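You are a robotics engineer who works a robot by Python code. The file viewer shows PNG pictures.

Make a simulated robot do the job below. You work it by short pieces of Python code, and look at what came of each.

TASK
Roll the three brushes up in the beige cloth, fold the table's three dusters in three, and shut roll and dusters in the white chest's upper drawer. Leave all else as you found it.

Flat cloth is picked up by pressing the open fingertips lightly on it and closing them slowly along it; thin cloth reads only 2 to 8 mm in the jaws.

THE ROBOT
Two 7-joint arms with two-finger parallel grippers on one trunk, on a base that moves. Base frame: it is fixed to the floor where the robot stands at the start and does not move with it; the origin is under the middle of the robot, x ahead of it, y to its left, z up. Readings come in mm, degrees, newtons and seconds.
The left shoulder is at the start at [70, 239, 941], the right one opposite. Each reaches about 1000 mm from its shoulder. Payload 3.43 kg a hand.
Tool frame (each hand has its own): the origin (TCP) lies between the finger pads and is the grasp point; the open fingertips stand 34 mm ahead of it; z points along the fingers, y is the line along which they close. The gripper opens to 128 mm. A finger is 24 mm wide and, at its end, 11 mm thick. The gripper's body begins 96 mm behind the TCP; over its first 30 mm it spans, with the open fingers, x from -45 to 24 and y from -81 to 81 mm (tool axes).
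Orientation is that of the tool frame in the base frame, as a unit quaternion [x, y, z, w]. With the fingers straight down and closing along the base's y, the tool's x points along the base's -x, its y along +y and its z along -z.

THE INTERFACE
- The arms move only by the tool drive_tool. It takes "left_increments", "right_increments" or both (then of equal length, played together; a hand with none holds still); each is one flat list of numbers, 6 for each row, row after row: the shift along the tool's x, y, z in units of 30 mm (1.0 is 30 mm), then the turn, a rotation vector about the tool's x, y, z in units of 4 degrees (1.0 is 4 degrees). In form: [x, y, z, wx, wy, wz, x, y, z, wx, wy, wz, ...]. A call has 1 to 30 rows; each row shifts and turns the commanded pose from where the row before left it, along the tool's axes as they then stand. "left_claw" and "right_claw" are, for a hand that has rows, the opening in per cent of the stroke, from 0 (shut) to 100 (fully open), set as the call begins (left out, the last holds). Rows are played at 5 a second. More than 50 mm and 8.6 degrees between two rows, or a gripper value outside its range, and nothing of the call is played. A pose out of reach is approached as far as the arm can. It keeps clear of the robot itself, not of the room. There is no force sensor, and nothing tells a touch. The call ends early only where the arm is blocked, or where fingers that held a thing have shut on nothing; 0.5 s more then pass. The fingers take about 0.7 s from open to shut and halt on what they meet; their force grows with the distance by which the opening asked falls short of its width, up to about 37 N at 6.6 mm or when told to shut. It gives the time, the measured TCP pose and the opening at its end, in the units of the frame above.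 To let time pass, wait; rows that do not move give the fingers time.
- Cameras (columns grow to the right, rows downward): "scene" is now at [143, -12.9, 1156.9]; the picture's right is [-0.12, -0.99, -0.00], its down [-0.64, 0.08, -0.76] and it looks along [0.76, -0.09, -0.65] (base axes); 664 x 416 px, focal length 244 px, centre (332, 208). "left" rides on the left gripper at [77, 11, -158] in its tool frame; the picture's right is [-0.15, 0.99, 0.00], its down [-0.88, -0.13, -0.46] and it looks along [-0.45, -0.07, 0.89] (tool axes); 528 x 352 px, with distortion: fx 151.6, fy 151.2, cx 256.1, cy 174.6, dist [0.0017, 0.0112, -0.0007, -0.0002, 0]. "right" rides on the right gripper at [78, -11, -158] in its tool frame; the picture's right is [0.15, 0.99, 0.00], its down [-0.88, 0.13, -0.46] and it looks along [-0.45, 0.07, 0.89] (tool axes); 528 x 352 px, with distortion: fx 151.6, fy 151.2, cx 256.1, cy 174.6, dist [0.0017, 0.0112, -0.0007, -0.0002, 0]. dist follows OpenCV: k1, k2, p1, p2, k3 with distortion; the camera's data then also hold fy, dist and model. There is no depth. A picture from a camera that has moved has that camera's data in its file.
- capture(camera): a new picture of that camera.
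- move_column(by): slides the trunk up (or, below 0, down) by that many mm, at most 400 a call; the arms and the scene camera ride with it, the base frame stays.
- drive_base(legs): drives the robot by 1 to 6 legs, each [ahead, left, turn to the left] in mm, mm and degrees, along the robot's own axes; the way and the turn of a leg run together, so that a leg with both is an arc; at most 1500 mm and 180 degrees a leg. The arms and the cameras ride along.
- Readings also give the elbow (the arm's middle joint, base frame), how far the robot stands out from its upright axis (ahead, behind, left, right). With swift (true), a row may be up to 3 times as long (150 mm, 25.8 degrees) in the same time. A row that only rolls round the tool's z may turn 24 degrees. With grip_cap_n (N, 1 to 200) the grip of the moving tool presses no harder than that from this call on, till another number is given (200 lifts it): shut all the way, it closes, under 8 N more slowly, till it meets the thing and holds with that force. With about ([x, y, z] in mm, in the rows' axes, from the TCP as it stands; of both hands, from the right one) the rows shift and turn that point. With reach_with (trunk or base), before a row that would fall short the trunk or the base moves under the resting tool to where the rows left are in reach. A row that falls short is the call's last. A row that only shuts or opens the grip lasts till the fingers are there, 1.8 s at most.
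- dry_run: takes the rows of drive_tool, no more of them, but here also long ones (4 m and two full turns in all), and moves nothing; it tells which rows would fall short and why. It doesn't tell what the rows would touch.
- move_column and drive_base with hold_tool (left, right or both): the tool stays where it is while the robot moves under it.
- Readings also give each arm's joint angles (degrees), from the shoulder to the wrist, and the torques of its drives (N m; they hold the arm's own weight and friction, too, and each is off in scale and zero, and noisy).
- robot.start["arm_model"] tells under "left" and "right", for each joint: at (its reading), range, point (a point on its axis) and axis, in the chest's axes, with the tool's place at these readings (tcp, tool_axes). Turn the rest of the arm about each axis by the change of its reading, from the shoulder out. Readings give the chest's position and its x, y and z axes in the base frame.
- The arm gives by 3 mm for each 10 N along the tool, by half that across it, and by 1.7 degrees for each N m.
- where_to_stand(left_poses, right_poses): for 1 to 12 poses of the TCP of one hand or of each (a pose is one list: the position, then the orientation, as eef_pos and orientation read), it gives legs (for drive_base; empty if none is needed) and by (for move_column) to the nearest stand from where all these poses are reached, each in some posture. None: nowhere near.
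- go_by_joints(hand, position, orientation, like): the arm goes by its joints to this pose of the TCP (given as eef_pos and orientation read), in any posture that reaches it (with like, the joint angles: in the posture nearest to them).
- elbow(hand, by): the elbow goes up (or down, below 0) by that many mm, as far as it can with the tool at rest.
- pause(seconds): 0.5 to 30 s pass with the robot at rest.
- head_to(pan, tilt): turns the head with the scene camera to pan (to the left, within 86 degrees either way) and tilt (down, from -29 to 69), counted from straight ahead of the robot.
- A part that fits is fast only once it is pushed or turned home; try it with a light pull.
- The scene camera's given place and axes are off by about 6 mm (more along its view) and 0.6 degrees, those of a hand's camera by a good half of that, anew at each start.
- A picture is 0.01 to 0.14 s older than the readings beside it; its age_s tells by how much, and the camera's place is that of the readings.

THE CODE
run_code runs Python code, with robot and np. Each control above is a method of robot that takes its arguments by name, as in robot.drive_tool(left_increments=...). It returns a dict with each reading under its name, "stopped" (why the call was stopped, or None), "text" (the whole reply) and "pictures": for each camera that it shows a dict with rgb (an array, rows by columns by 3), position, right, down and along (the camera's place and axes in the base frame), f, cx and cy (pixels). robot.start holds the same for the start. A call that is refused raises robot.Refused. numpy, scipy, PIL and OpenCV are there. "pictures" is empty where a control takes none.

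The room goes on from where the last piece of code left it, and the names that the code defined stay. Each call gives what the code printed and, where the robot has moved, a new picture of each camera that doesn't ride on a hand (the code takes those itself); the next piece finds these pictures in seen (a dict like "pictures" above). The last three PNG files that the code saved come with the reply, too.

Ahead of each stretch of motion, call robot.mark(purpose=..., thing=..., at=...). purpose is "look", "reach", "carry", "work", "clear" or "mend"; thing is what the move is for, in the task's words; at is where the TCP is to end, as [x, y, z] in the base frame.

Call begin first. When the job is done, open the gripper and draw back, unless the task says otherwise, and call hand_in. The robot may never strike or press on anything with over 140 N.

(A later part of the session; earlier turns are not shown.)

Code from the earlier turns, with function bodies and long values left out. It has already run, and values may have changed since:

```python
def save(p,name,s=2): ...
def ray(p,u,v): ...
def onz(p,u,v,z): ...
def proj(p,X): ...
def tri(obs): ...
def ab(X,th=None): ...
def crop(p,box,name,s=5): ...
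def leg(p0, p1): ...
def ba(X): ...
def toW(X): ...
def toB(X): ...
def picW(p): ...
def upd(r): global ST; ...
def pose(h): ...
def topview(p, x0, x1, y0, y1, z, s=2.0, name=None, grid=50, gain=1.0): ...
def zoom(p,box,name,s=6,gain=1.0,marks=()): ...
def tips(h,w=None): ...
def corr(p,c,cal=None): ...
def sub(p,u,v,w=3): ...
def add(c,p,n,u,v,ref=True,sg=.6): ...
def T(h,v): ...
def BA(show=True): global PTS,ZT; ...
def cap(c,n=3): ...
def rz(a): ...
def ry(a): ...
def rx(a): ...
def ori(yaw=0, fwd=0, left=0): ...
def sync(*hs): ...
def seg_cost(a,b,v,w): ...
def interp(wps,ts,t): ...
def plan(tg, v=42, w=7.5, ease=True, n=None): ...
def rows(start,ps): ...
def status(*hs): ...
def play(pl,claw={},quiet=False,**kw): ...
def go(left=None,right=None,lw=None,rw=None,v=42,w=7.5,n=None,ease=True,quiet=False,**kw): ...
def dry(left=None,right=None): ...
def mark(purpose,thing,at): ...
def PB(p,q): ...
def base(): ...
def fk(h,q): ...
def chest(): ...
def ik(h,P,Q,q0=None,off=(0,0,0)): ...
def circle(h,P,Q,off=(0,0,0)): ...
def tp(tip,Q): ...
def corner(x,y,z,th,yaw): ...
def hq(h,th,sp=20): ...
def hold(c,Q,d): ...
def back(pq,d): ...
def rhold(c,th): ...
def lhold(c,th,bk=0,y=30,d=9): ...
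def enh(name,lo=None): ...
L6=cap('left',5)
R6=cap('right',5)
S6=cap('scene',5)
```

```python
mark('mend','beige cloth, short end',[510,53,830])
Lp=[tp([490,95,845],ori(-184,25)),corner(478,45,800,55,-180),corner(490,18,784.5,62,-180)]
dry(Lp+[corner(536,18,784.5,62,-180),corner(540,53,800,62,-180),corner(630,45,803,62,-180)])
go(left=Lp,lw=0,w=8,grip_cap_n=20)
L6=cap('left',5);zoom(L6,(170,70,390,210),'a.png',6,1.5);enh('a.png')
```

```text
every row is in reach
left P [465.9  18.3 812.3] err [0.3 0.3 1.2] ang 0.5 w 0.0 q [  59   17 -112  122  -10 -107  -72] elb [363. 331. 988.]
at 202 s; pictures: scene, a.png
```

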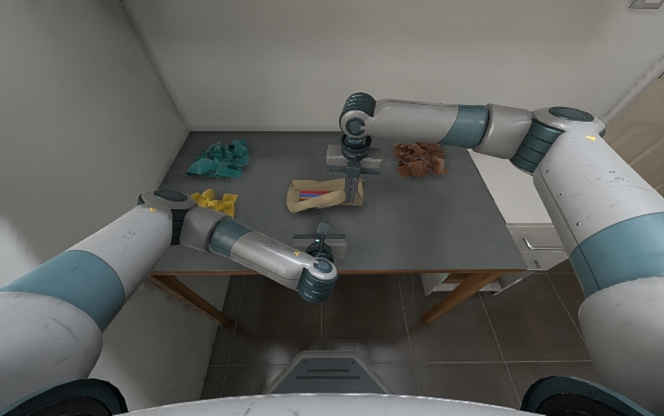

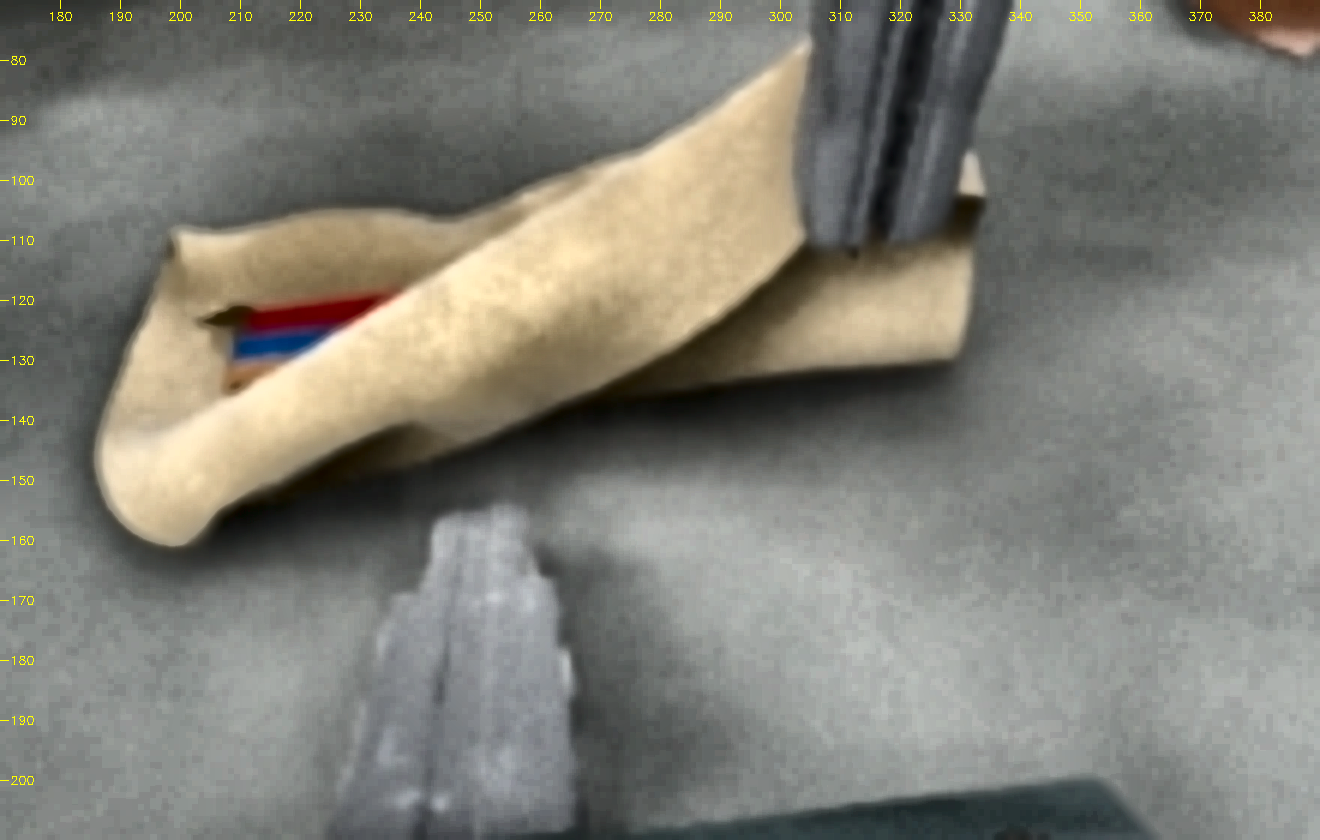

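```python
S6=cap('scene',5)
for u,v in((285,124),(270,135),(250,144),(237,140.5),(222,145),(207,154),(198,161)):
    print((u,v),[(z,onz(L6,u,v,z)[:2].round(),proj(S6,onz(L6,u,v,z)).round(1)) for z in(785,800,815,830)])
zoom(S6,(280,180,370,225),'c.png',12,1.3);enh('c.png')
```

```text
(285, 124) [(785, array([585., -42.]), array([340.1, 197.8])), (800, array([565., -38.]), array([339.2, 199.5])), (815, array([546., -35.]), array([338.3, 201.4])), (830, array([526., -31.]), array([337.3, 203.3]))]
(270, 135) [(785, array([562., -13.]), array([331.2, 203.3])), (800, array([544., -12.]), array([330.9, 204.7])), (815, array([527., -10.]), array([330.5, 206.3])), (830, array([509.,  -9.]), array([330.1, 207.9]))]
(250, 144) [(785, array([547.,  22.]), array([320.3, 207. ])), (800, array([531.,  20.]), array([320.6, 208.2])), (815, array([514.,  19.]), array([321. , 209.5])), (830, array([498.,  17.]), array([321.3, 210.9]))]
(237, 140.5) [(785, array([560.,  44.]), array([313.6, 203.8])), (800, array([543.,  40.]), array([314.3, 205.2])), (815, array([525.,  37.]), array([315.1, 206.7])), (830, array([508.,  33.]), array([315.9, 208.3]))]
(222, 145) [(785, array([554.,  70.]), array([305.4, 205.3])), (800, array([537.,  64.]), array([306.6, 206.6])), (815, array([520.,  58.]), array([307.9, 208. ])), (830, array([504.,  52.]), array([309.3, 209.5]))]
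(207, 154) [(785, array([538.,  94.]), array([297.5, 209.4])), (800, array([522.,  86.]), array([299.2, 210.5])), (815, array([507.,  78.]), array([301. , 211.6])), (830, array([491.,  70.]), array([302.9, 212.8]))]
(198, 161) [(785, array([525., 107.]), array([292.9, 212.7])), (800, array([510.,  98.]), array([295. , 213.6])), (815, array([496.,  89.]), array([297.1, 214.5])), (830, array([482.,  80.]), array([299.3, 215.5]))]
at 202 s; pictures: c.png
```

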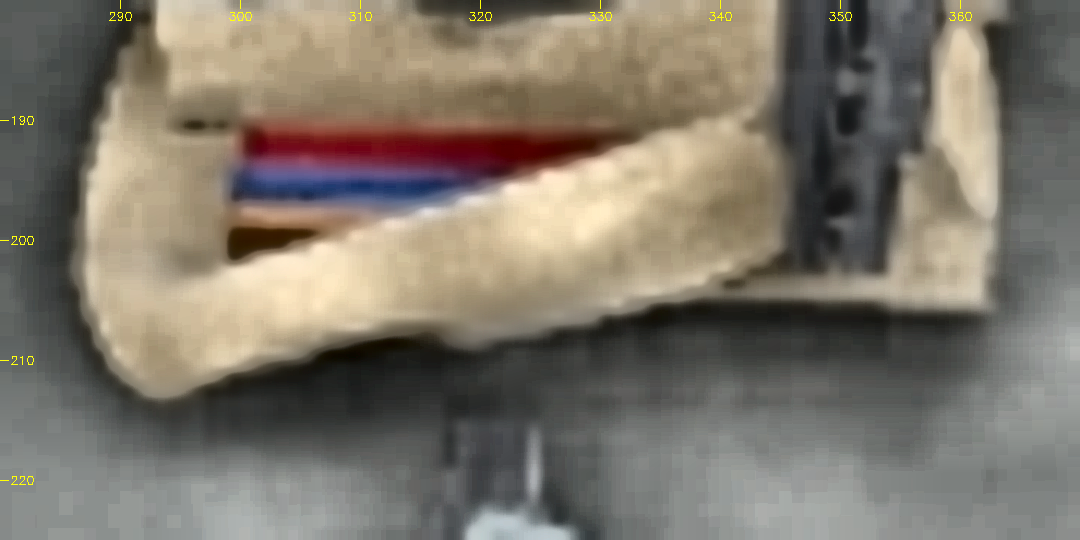

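```python
go(left=[corner(505,-10,784.5,62,-180),corner(538,-10,784.5,62,-180),corner(538,-6,802,62,-180)],v=18,quiet=True)
go(left=[corner(540,48,806,62,-180)],lw=66,v=14,grip_cap_n=7)
L6=cap('left',5);S6=cap('scene',4);R6=cap('right',4)
zoom(L6,(170,70,390,210),'a.png',6,1.5);zoom(R6,(110,70,330,210),'b.png',6,1.3);zoom(S6,(270,160,380,240),'c.png',10,1.3)
```

```text
left P [516.1  47.7 833.9] err [ 0.5 -0.3  1.3] ang 0.3 w 66.0 q [  64   22 -109  121   -6  -99  -73] elb [ 371.  371. 1024.]
at 205 s; pictures: scene, a.png, b.png, c.png
```

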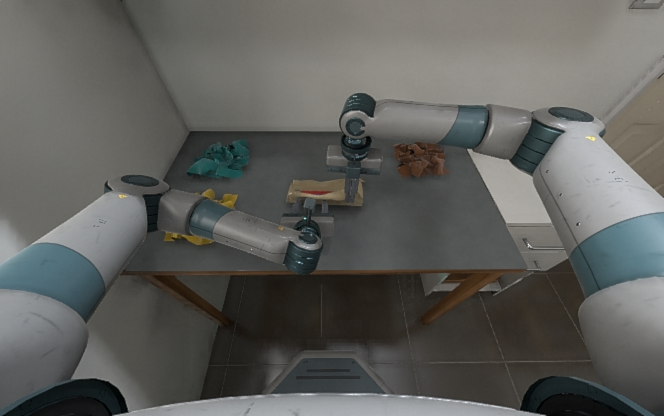

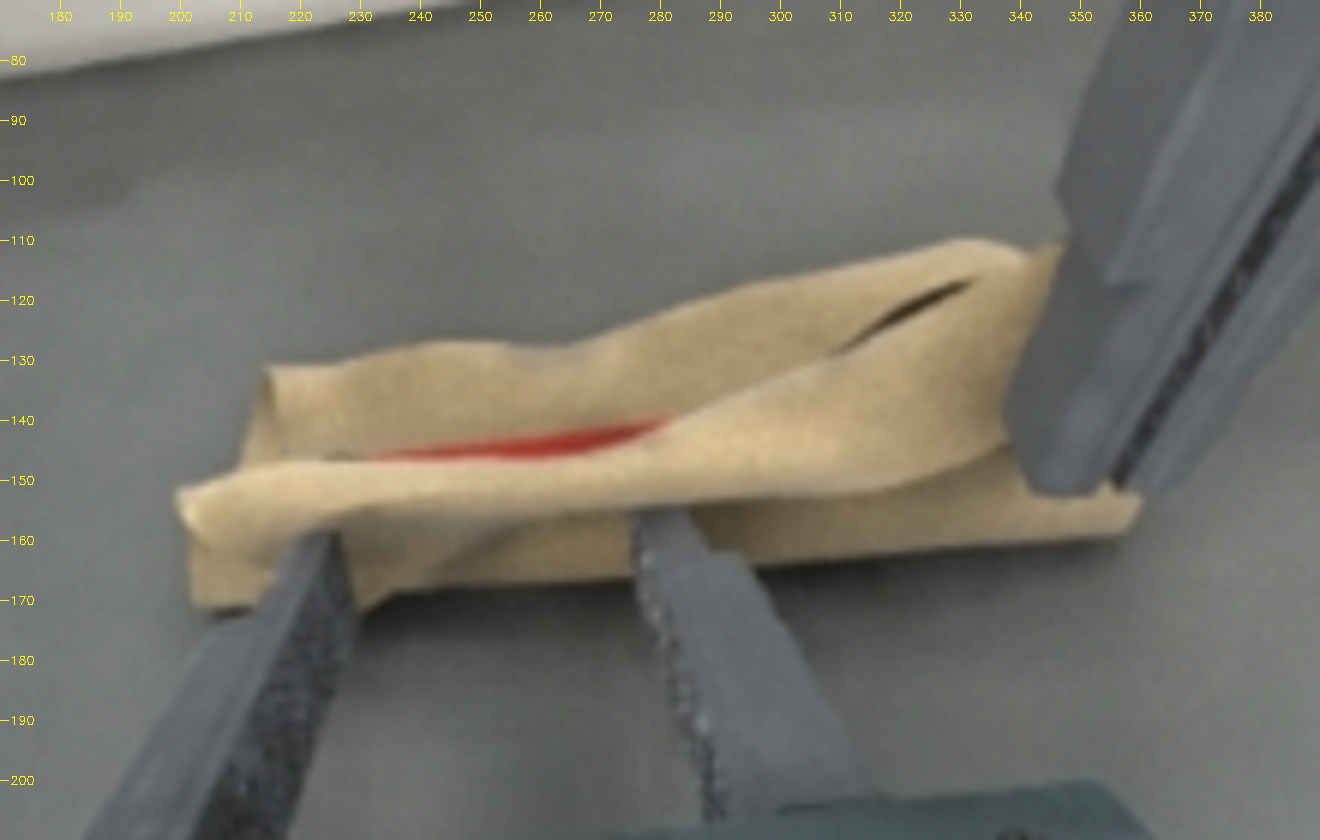

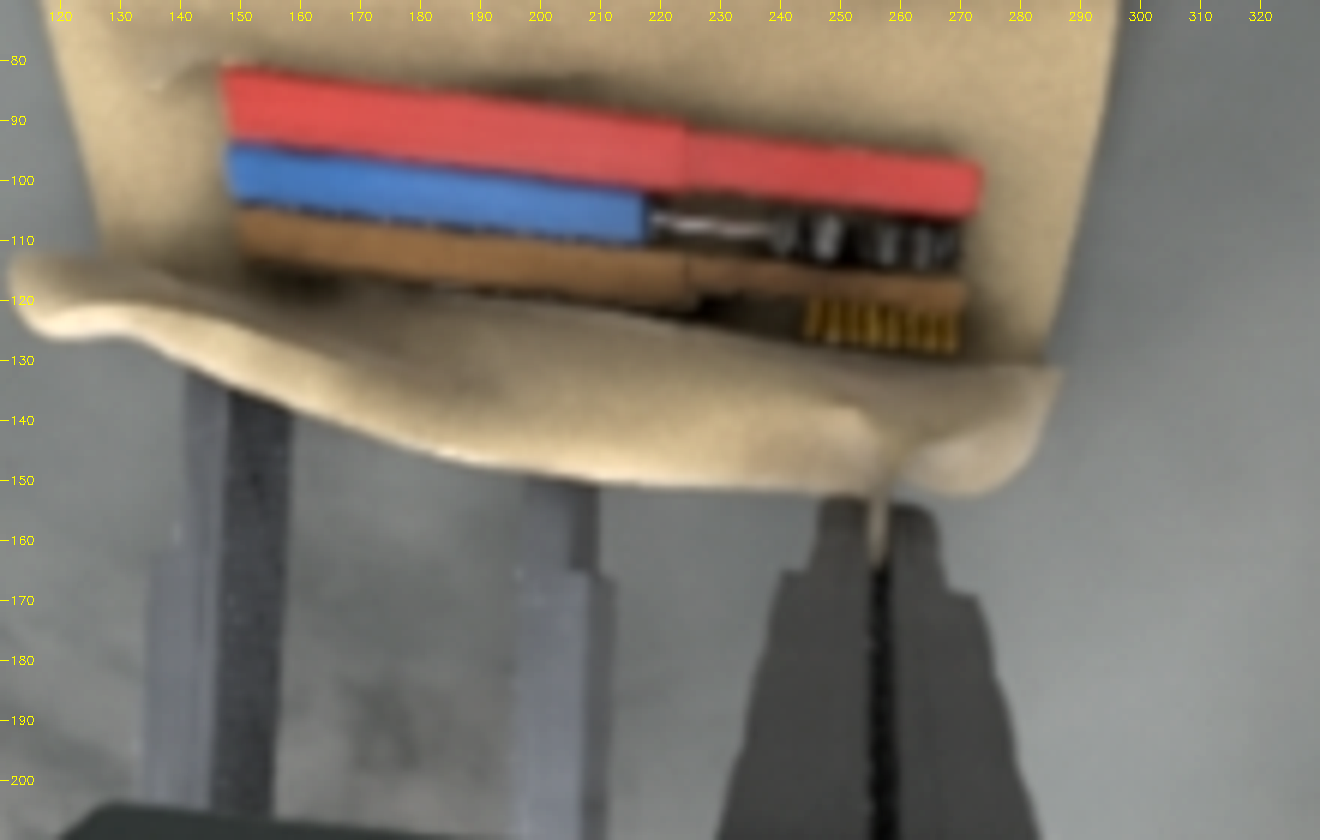

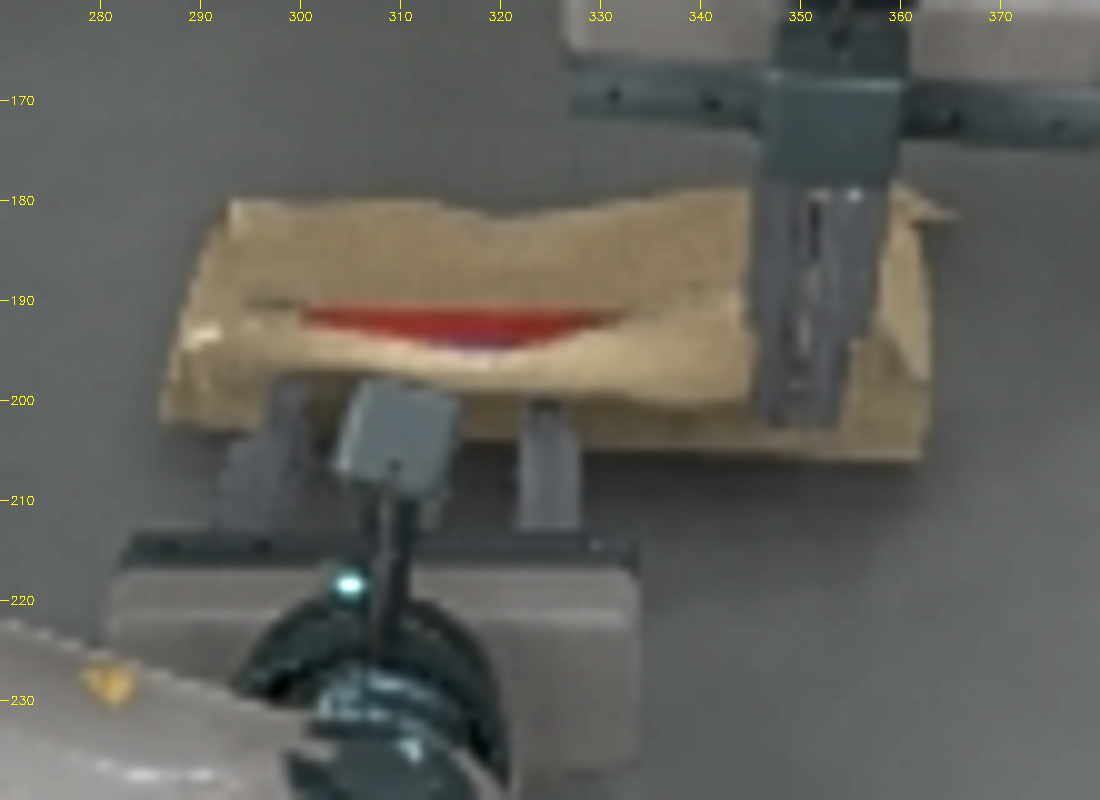

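```python
go(left=[corner(566,46,804,62,-180),corner(598,43,803.5,62,-180),corner(628,40,803,62,-180)],
   right=[tp([545,-68,852],ori(174,-8)),tp([575,-71,842],ori(174,-17)),tp([598,-73,818],ori(174,-26))],v=12,w=5)
L6=cap('left',5);S6=cap('scene',4);R6=cap('right',4)
zoom(L6,(170,90,390,230),'a.png',6,1.5);zoom(R6,(90,90,310,230),'b.png',6,1.3);zoom(S6,(270,150,380,230),'c.png',10,1.3)
```

```text
left P [603.6  39.9 831.2] err [-0.  -0.1  1.6] ang 0.3 w 66.0 q [  68   21 -106  108   -1  -86  -74] elb [ 385.  363. 1047.]
right P [612.6 -72.3 849.2] err [-0.3  0.7  0.6] ang 0.3 w 2.2 q [  78    5  -88   42   97 -102 -137] elb [ 425. -247. 1122.]
at 208 s; pictures: scene, a.png, b.png, c.png
```

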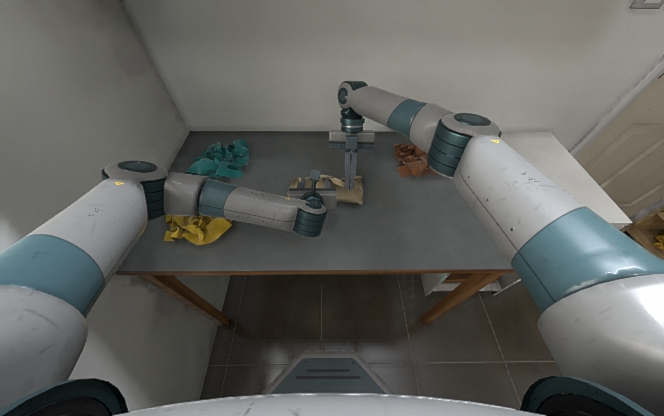

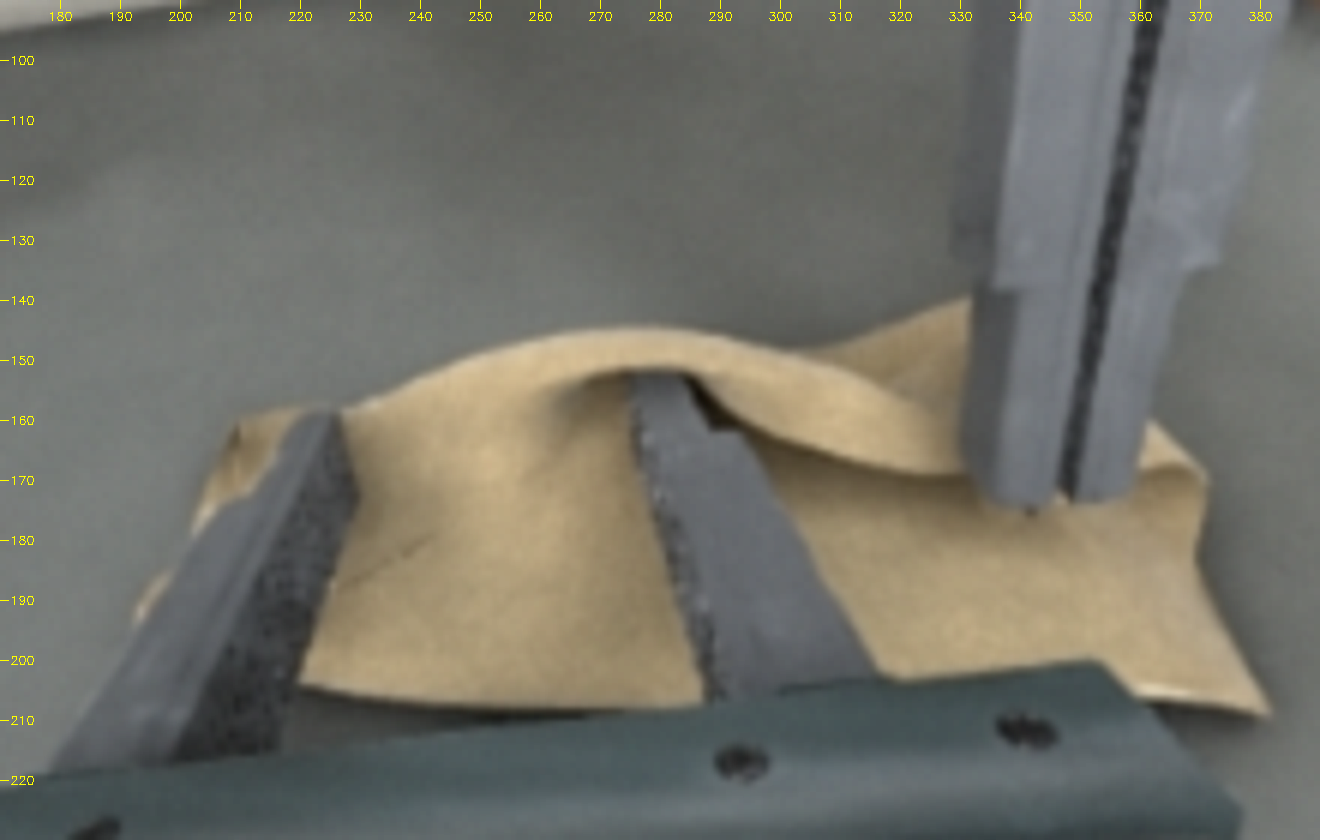

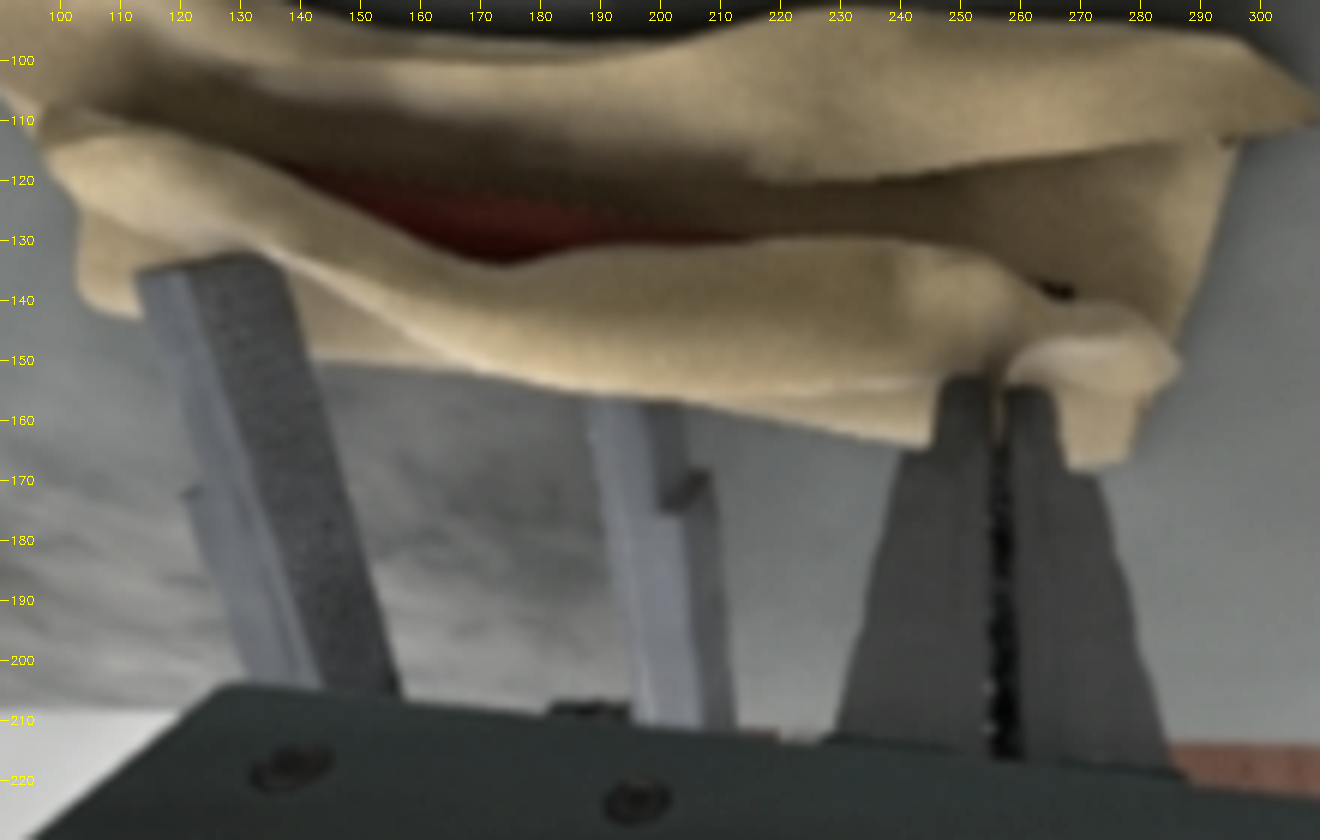

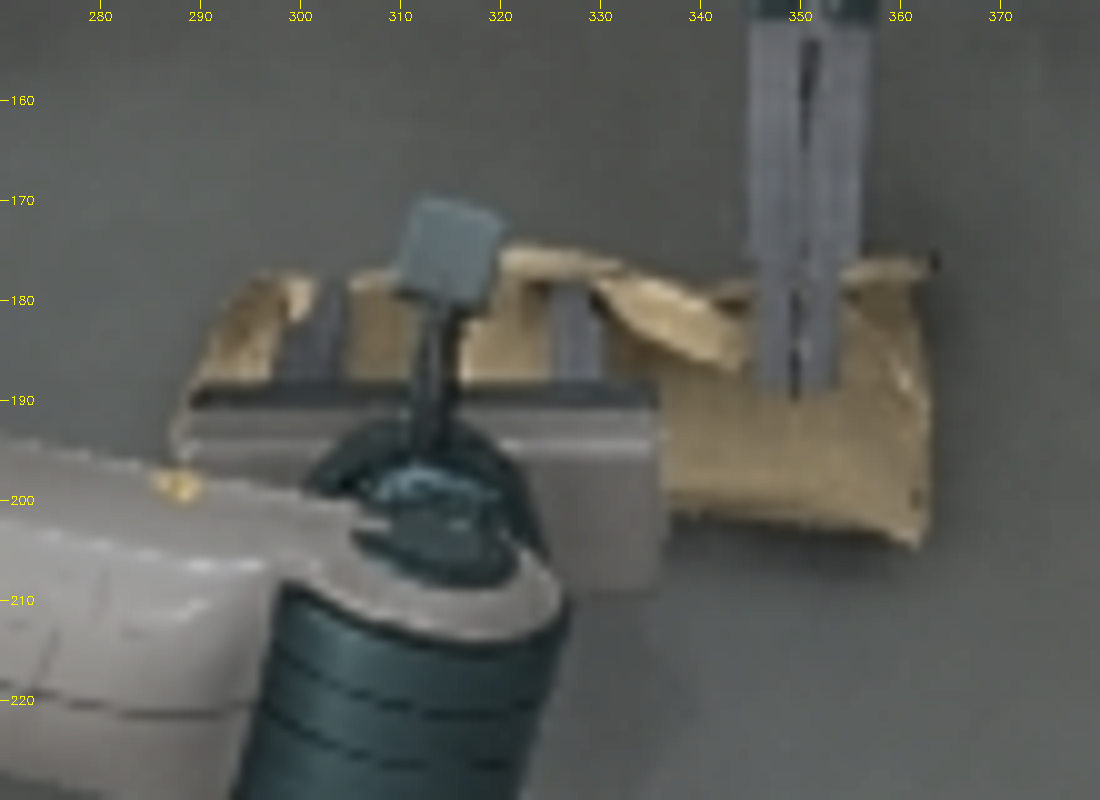

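```python
go(left=[corner(648,38,799,62,-180)],right=[tp([622,-80,812],ori(174,-28))],v=12,w=5,quiet=True)
mark('clear','beige cloth',[640,-100,880])
go(rw=30,quiet=True,grip_cap_n=200)
go(left=[corner(660,42,815,58,-180),tp([640,100,865],ori(-180,10))],right=[tp([634,-84,822],ori(174,-24)),tp([630,-105,865],ori(178,0))],v=25,w=8)
L6=cap('left',5);S6=cap('scene',4);R6=cap('right',4)
zoom(L6,(180,90,420,230),'a.png',5,1.5);zoom(R6,(90,90,330,230),'b.png',5,1.3);zoom(S6,(270,150,380,230),'c.png',10,1.3)
for n in'abc':enh(n+'.png')
```

```text
left P [634.6 100.6 900.2] err [0.5 0.6 1.7] ang 0.5 w 66.0 q [  84   25  -92   88   75  -80 -116] elb [ 408.  387. 1167.]
right P [ 622.8 -104.   902.3] err [-7.2  1.   3.3] ang 0.7 w 30.1 q [  84   22  -92   81   84  -85 -119] elb [ 413. -373. 1171.]
at 213 s; pictures: scene, a.png, b.png, c.png
```

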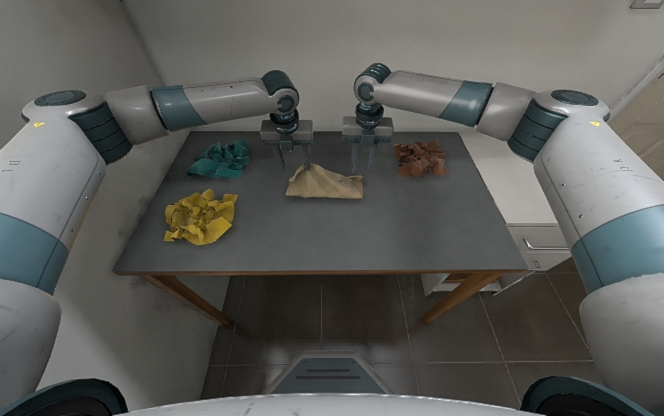

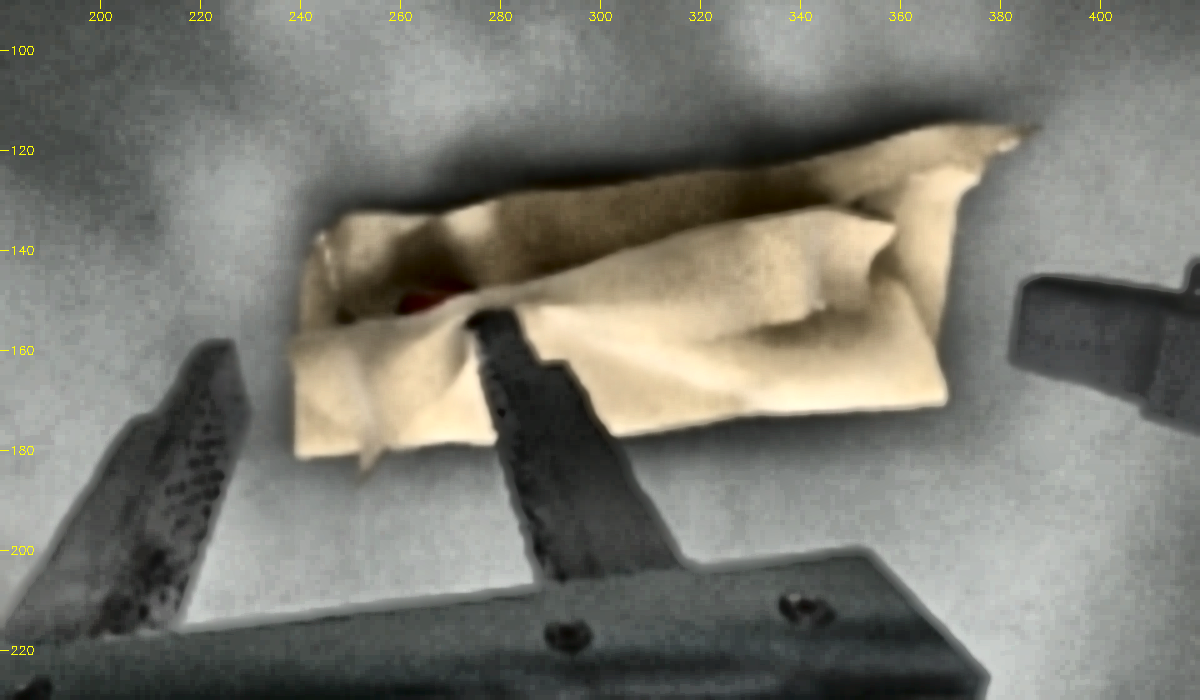

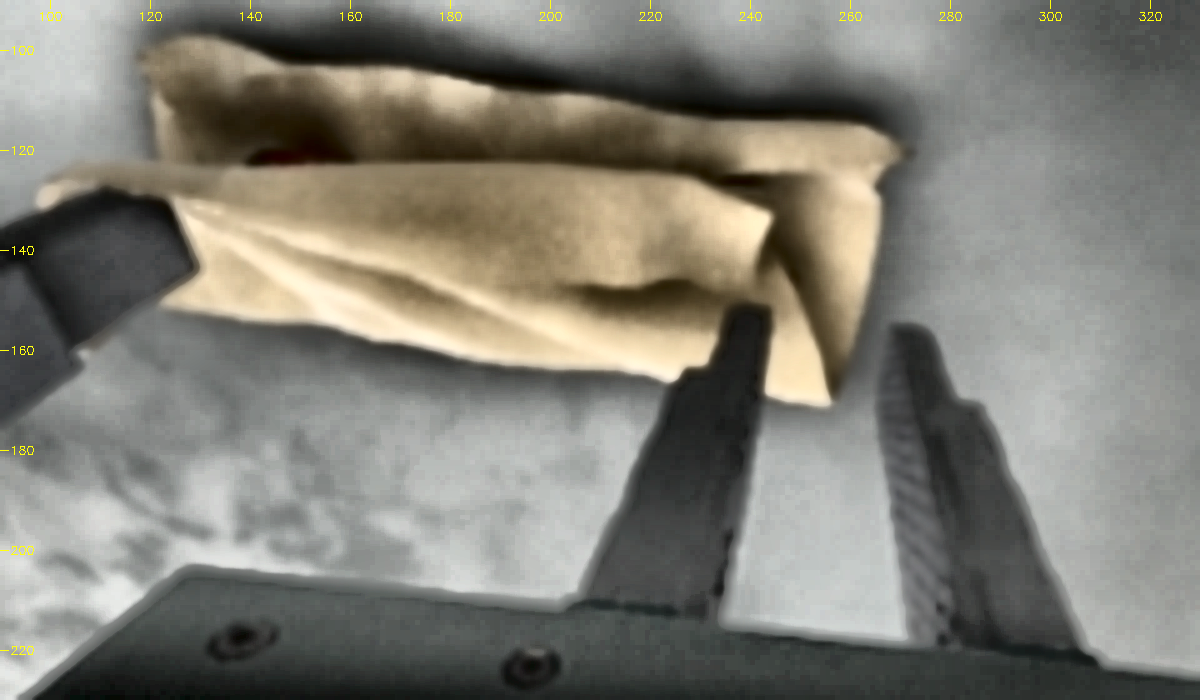

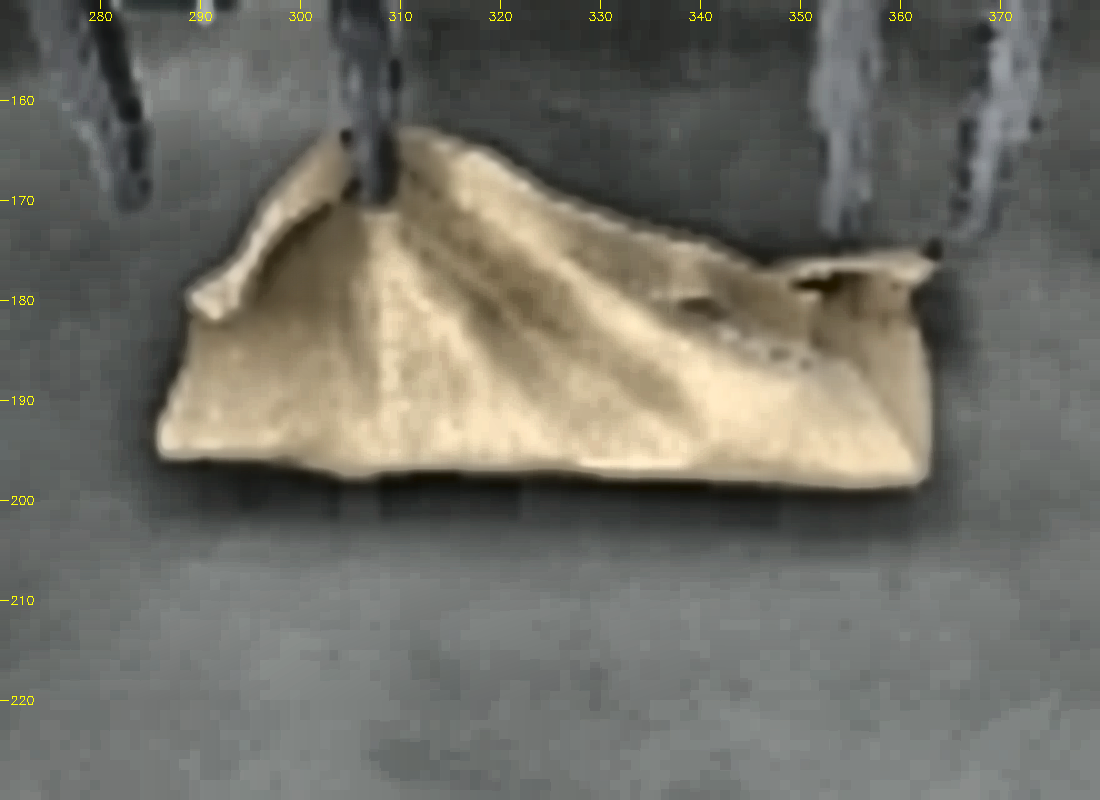

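```python
sync()
mark('mend','beige cloth, near end',[490,75,835])
go(left=[tp([590,92,874],ori(-180,8)),tp([535,80,858],ori(-180,4)),tp([495,72,806],ori(-180,0))],v=20)
L6=cap('left',5);S6=cap('scene',4);R6=cap('right',4)
zoom(L6,(180,30,420,200),'a.png',5,1.5);zoom(R6,(90,90,330,230),'b.png',5,1.3);zoom(S6,(270,160,380,240),'c.png',10,1.3)
```

```text
left P [494.8  71.6 839.9] err [-0.2 -0.4 -0.1] ang 0.4 w 66.0 q [  78   26  -95  104   76  -83 -100] elb [ 399.  394. 1127.]
at 215 s; pictures: scene, a.png, b.png, c.png
```

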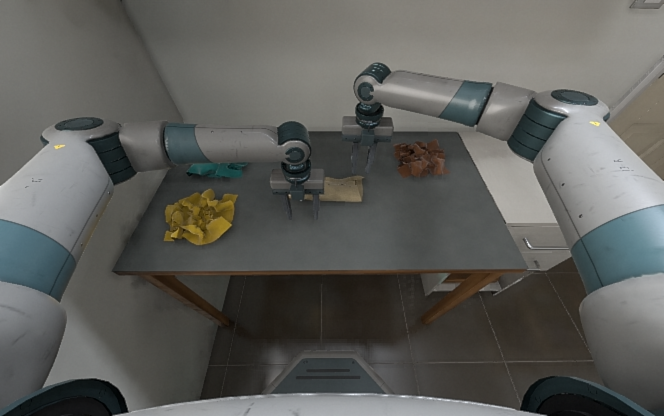

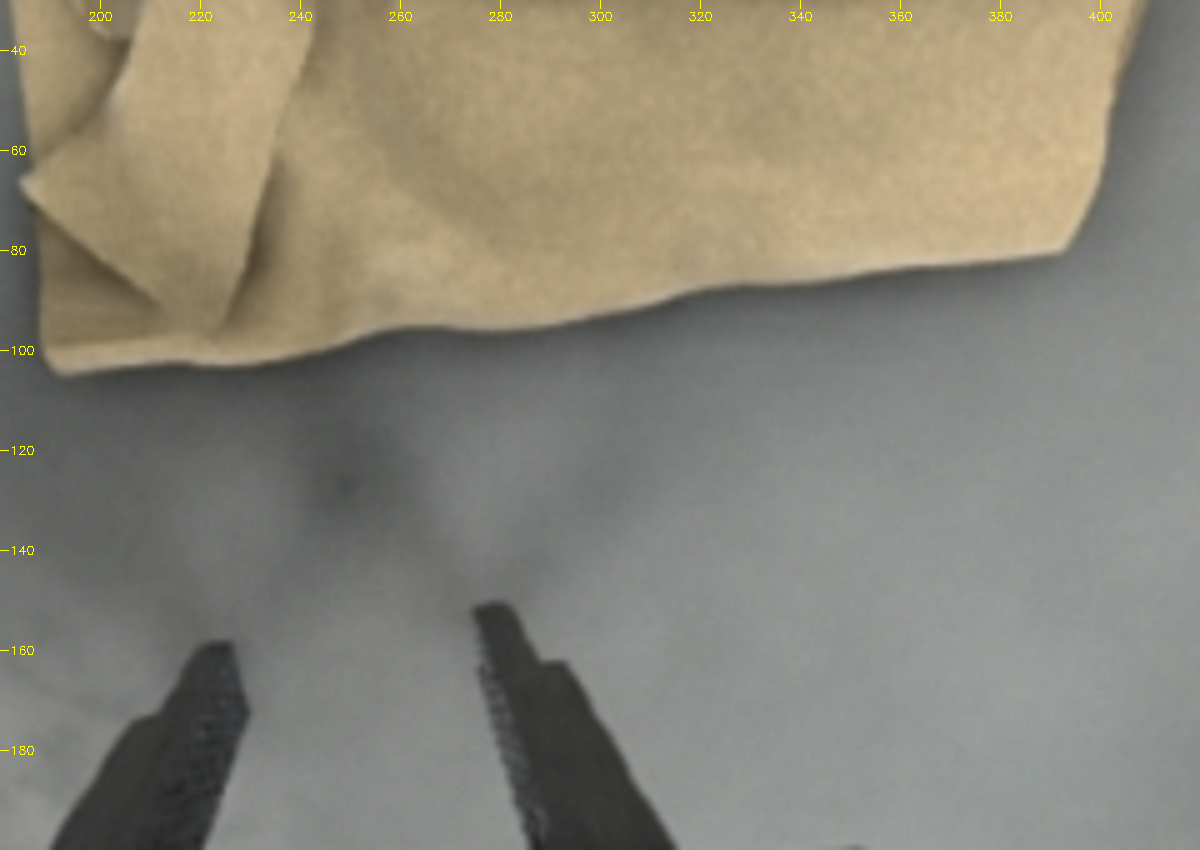

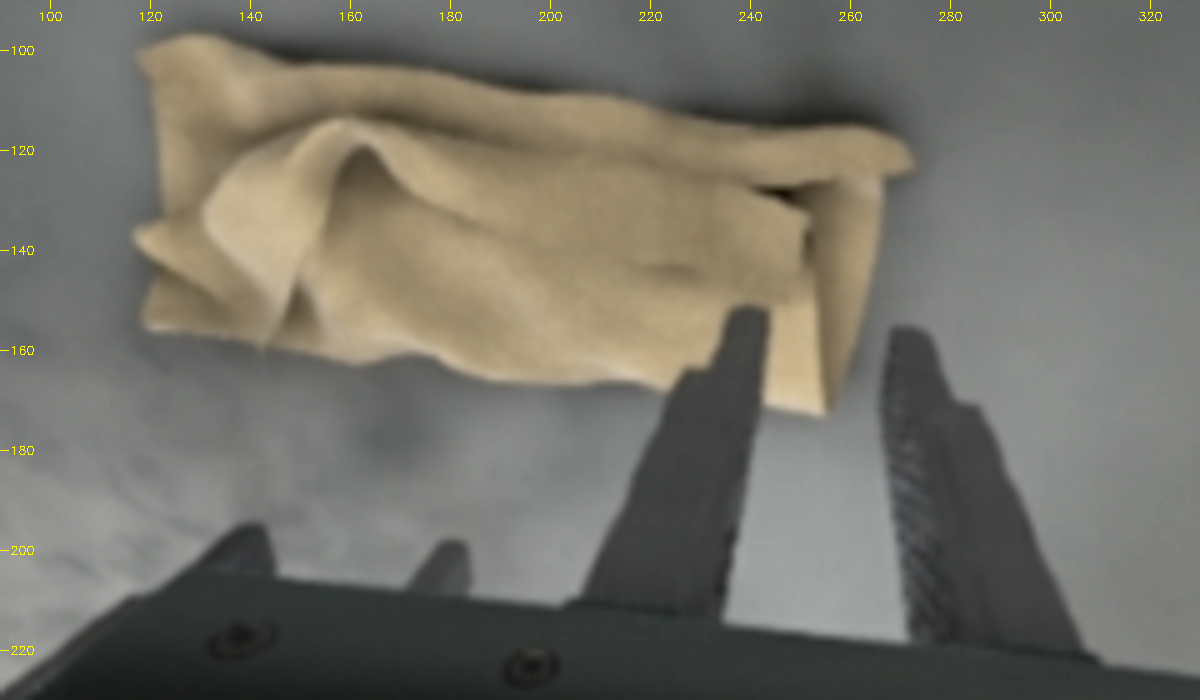

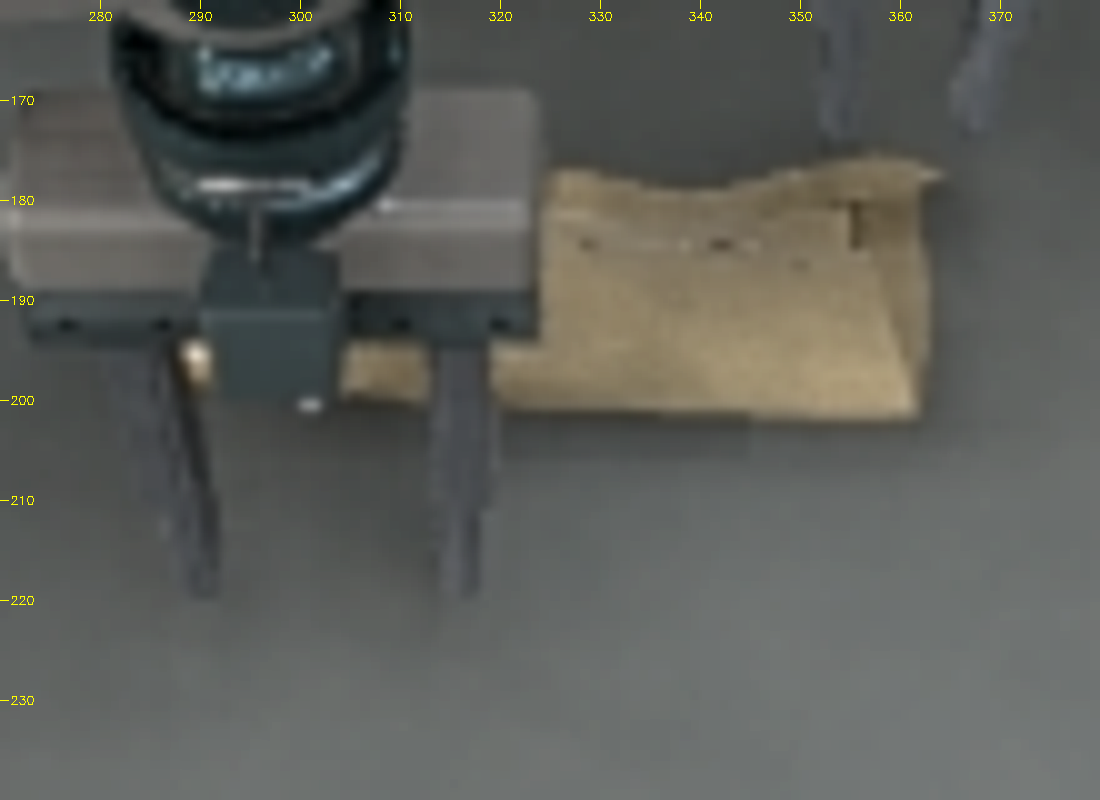

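```python
topview(R6,540,720,-150,170,800,4,'a.png',gain=1.2,grid=25);topview(L6,540,720,-150,170,800,4,'b.png',gain=1.4,grid=25)
enh('a.png');enh('b.png')
zoom(L6,(160,0,440,120),'c.png',5,1.5);enh('c.png')
print(tri([(L6,184,66),(R6,116.5,137.5)]),tri([(L6,222,97),(R6,143,159)]),tri([(L6,192,105),(R6,119,156)]),tri([(L6,393,80),(R6,256,173)]))
```

```text
(array([614.8, 129.4, 796.3]), [array([1.7, 1.2]), array([-1.4, -0.7])]) (array([579.4,  95.9, 794.5]), [array([1.1, 0.9]), array([-0.9, -0.6])]) (array([577.6, 138.1, 790.4]), [array([-0.3, -0.2]), array([0.2, 0.1])]) (array([ 567. , -111.3,  782.5]), [array([0.5, 0.6]), array([-0.2, -0.4])])
at 215 s; pictures: a.png, b.png, c.png
```

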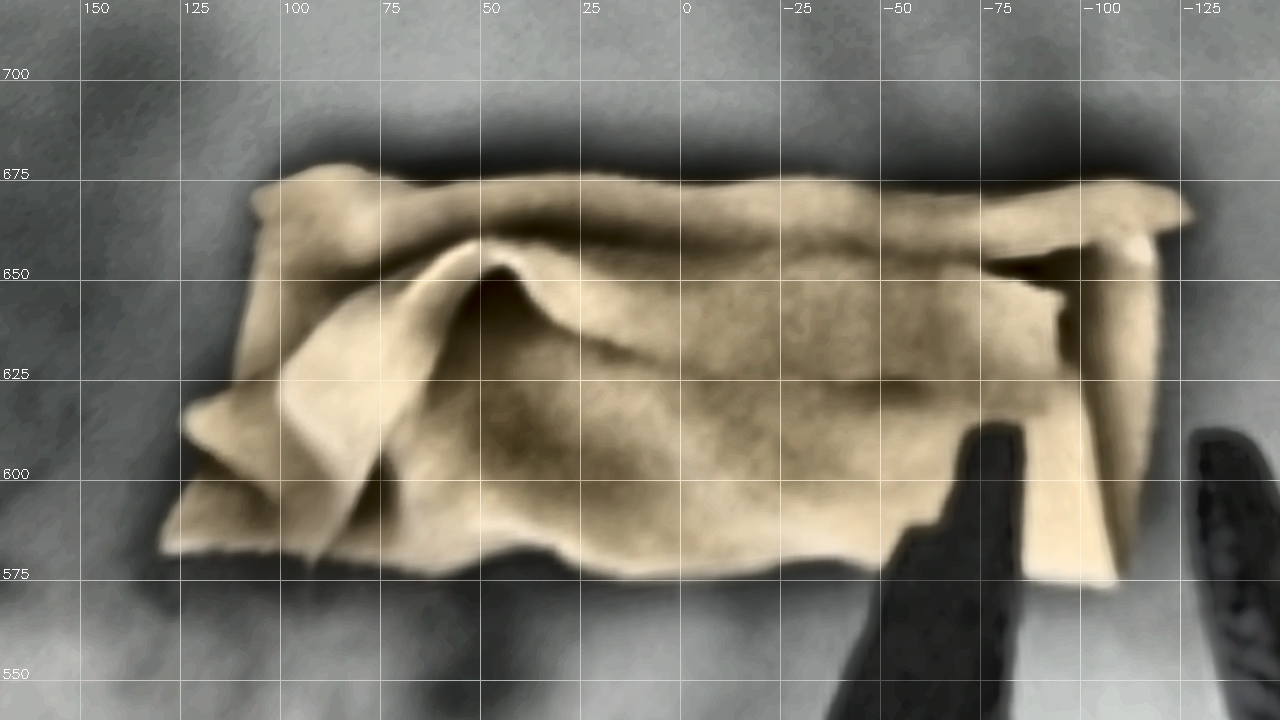

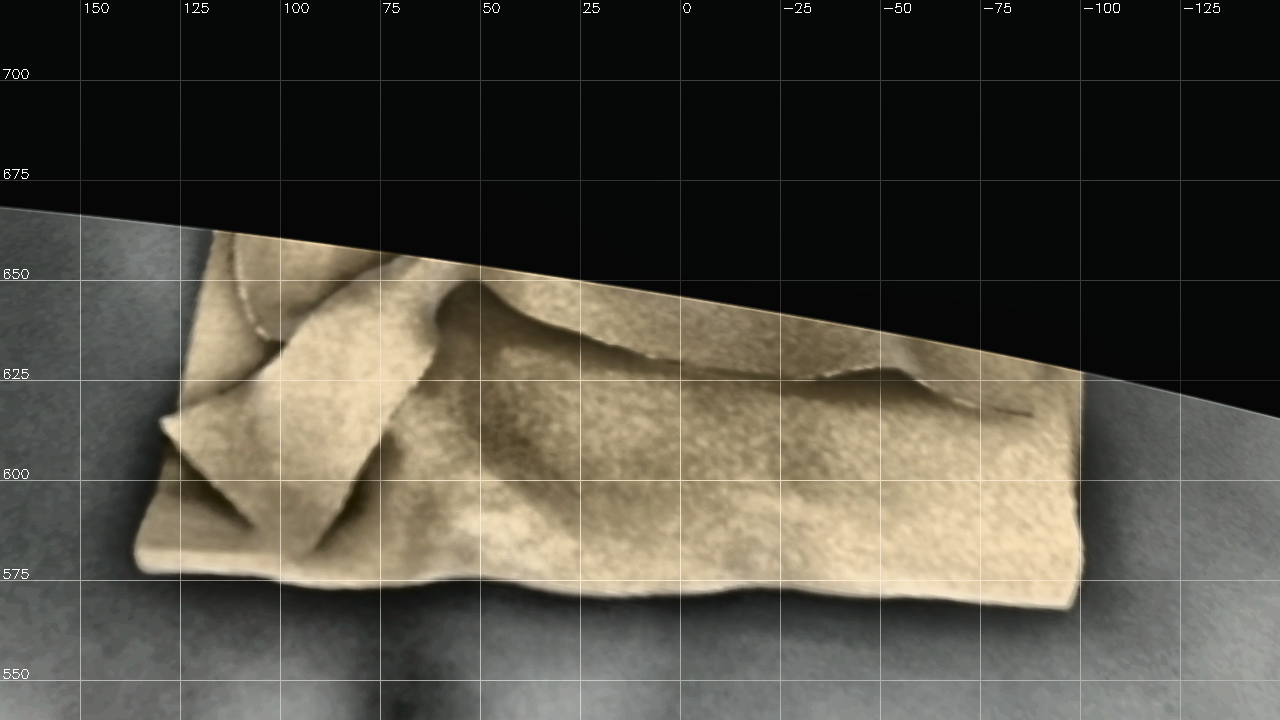

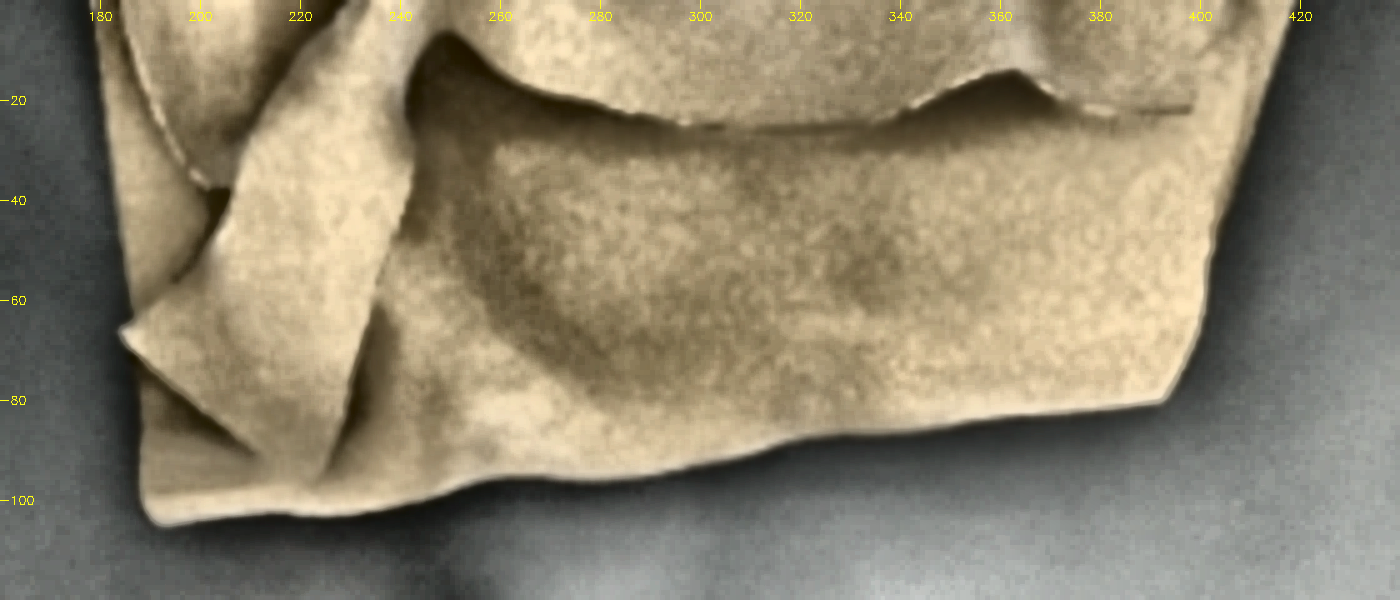

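```python
print('arch',tri([(L6,249,6),(R6,162,118.5)]))
print('small arch',tri([(L6,362,14),(R6,224,143)]))
print('corner piece edge',[onz(L6,242,35,z) for z in(805,815,825)],[onz(R6,156,135,z) for z in(805,815,825)])
```

```text
arch (array([652.8,  51.1, 791.9]), [array([0.5, 0.6]), array([-0.4, -0.3])])
small arch (array([626.6, -51.4, 804.3]), [array([0.2, 0.2]), array([-0.1, -0.1])])
corner piece edge [array([630. ,  61.9, 805. ]), array([627.1,  61.5, 815. ]), array([624.3,  61.1, 825. ])] [array([627.9,  57.2, 805. ]), array([630.7,  51. , 815. ]), array([633.5,  44.9, 825. ])]
at 215 s; pictures: none, as the robot has not moved
```

```python
mark('mend','beige cloth, near end',[540,80,835])
go(left=[corner(535,80,812,55,-180)],lw=40,w=8)
L6=cap('left',5);S6=cap('scene',4);R6=cap('right',4)
zoom(L6,(200,85,380,185),'a.png',7,1.5);zoom(R6,(100,85,290,185),'b.png',7,1.3);zoom(S6,(275,165,375,215),'c.png',12,1.3)
for n in'abc':enh(n+'.png')
```

```text
left P [514.1  79.  841.7] err [ 0.1 -1.   0.4] ang 0.3 w 39.6 q [  71   26 -112  125    6  -96  -70] elb [ 382.  395. 1074.]
at 218 s; pictures: scene, a.png, b.png, c.png
```

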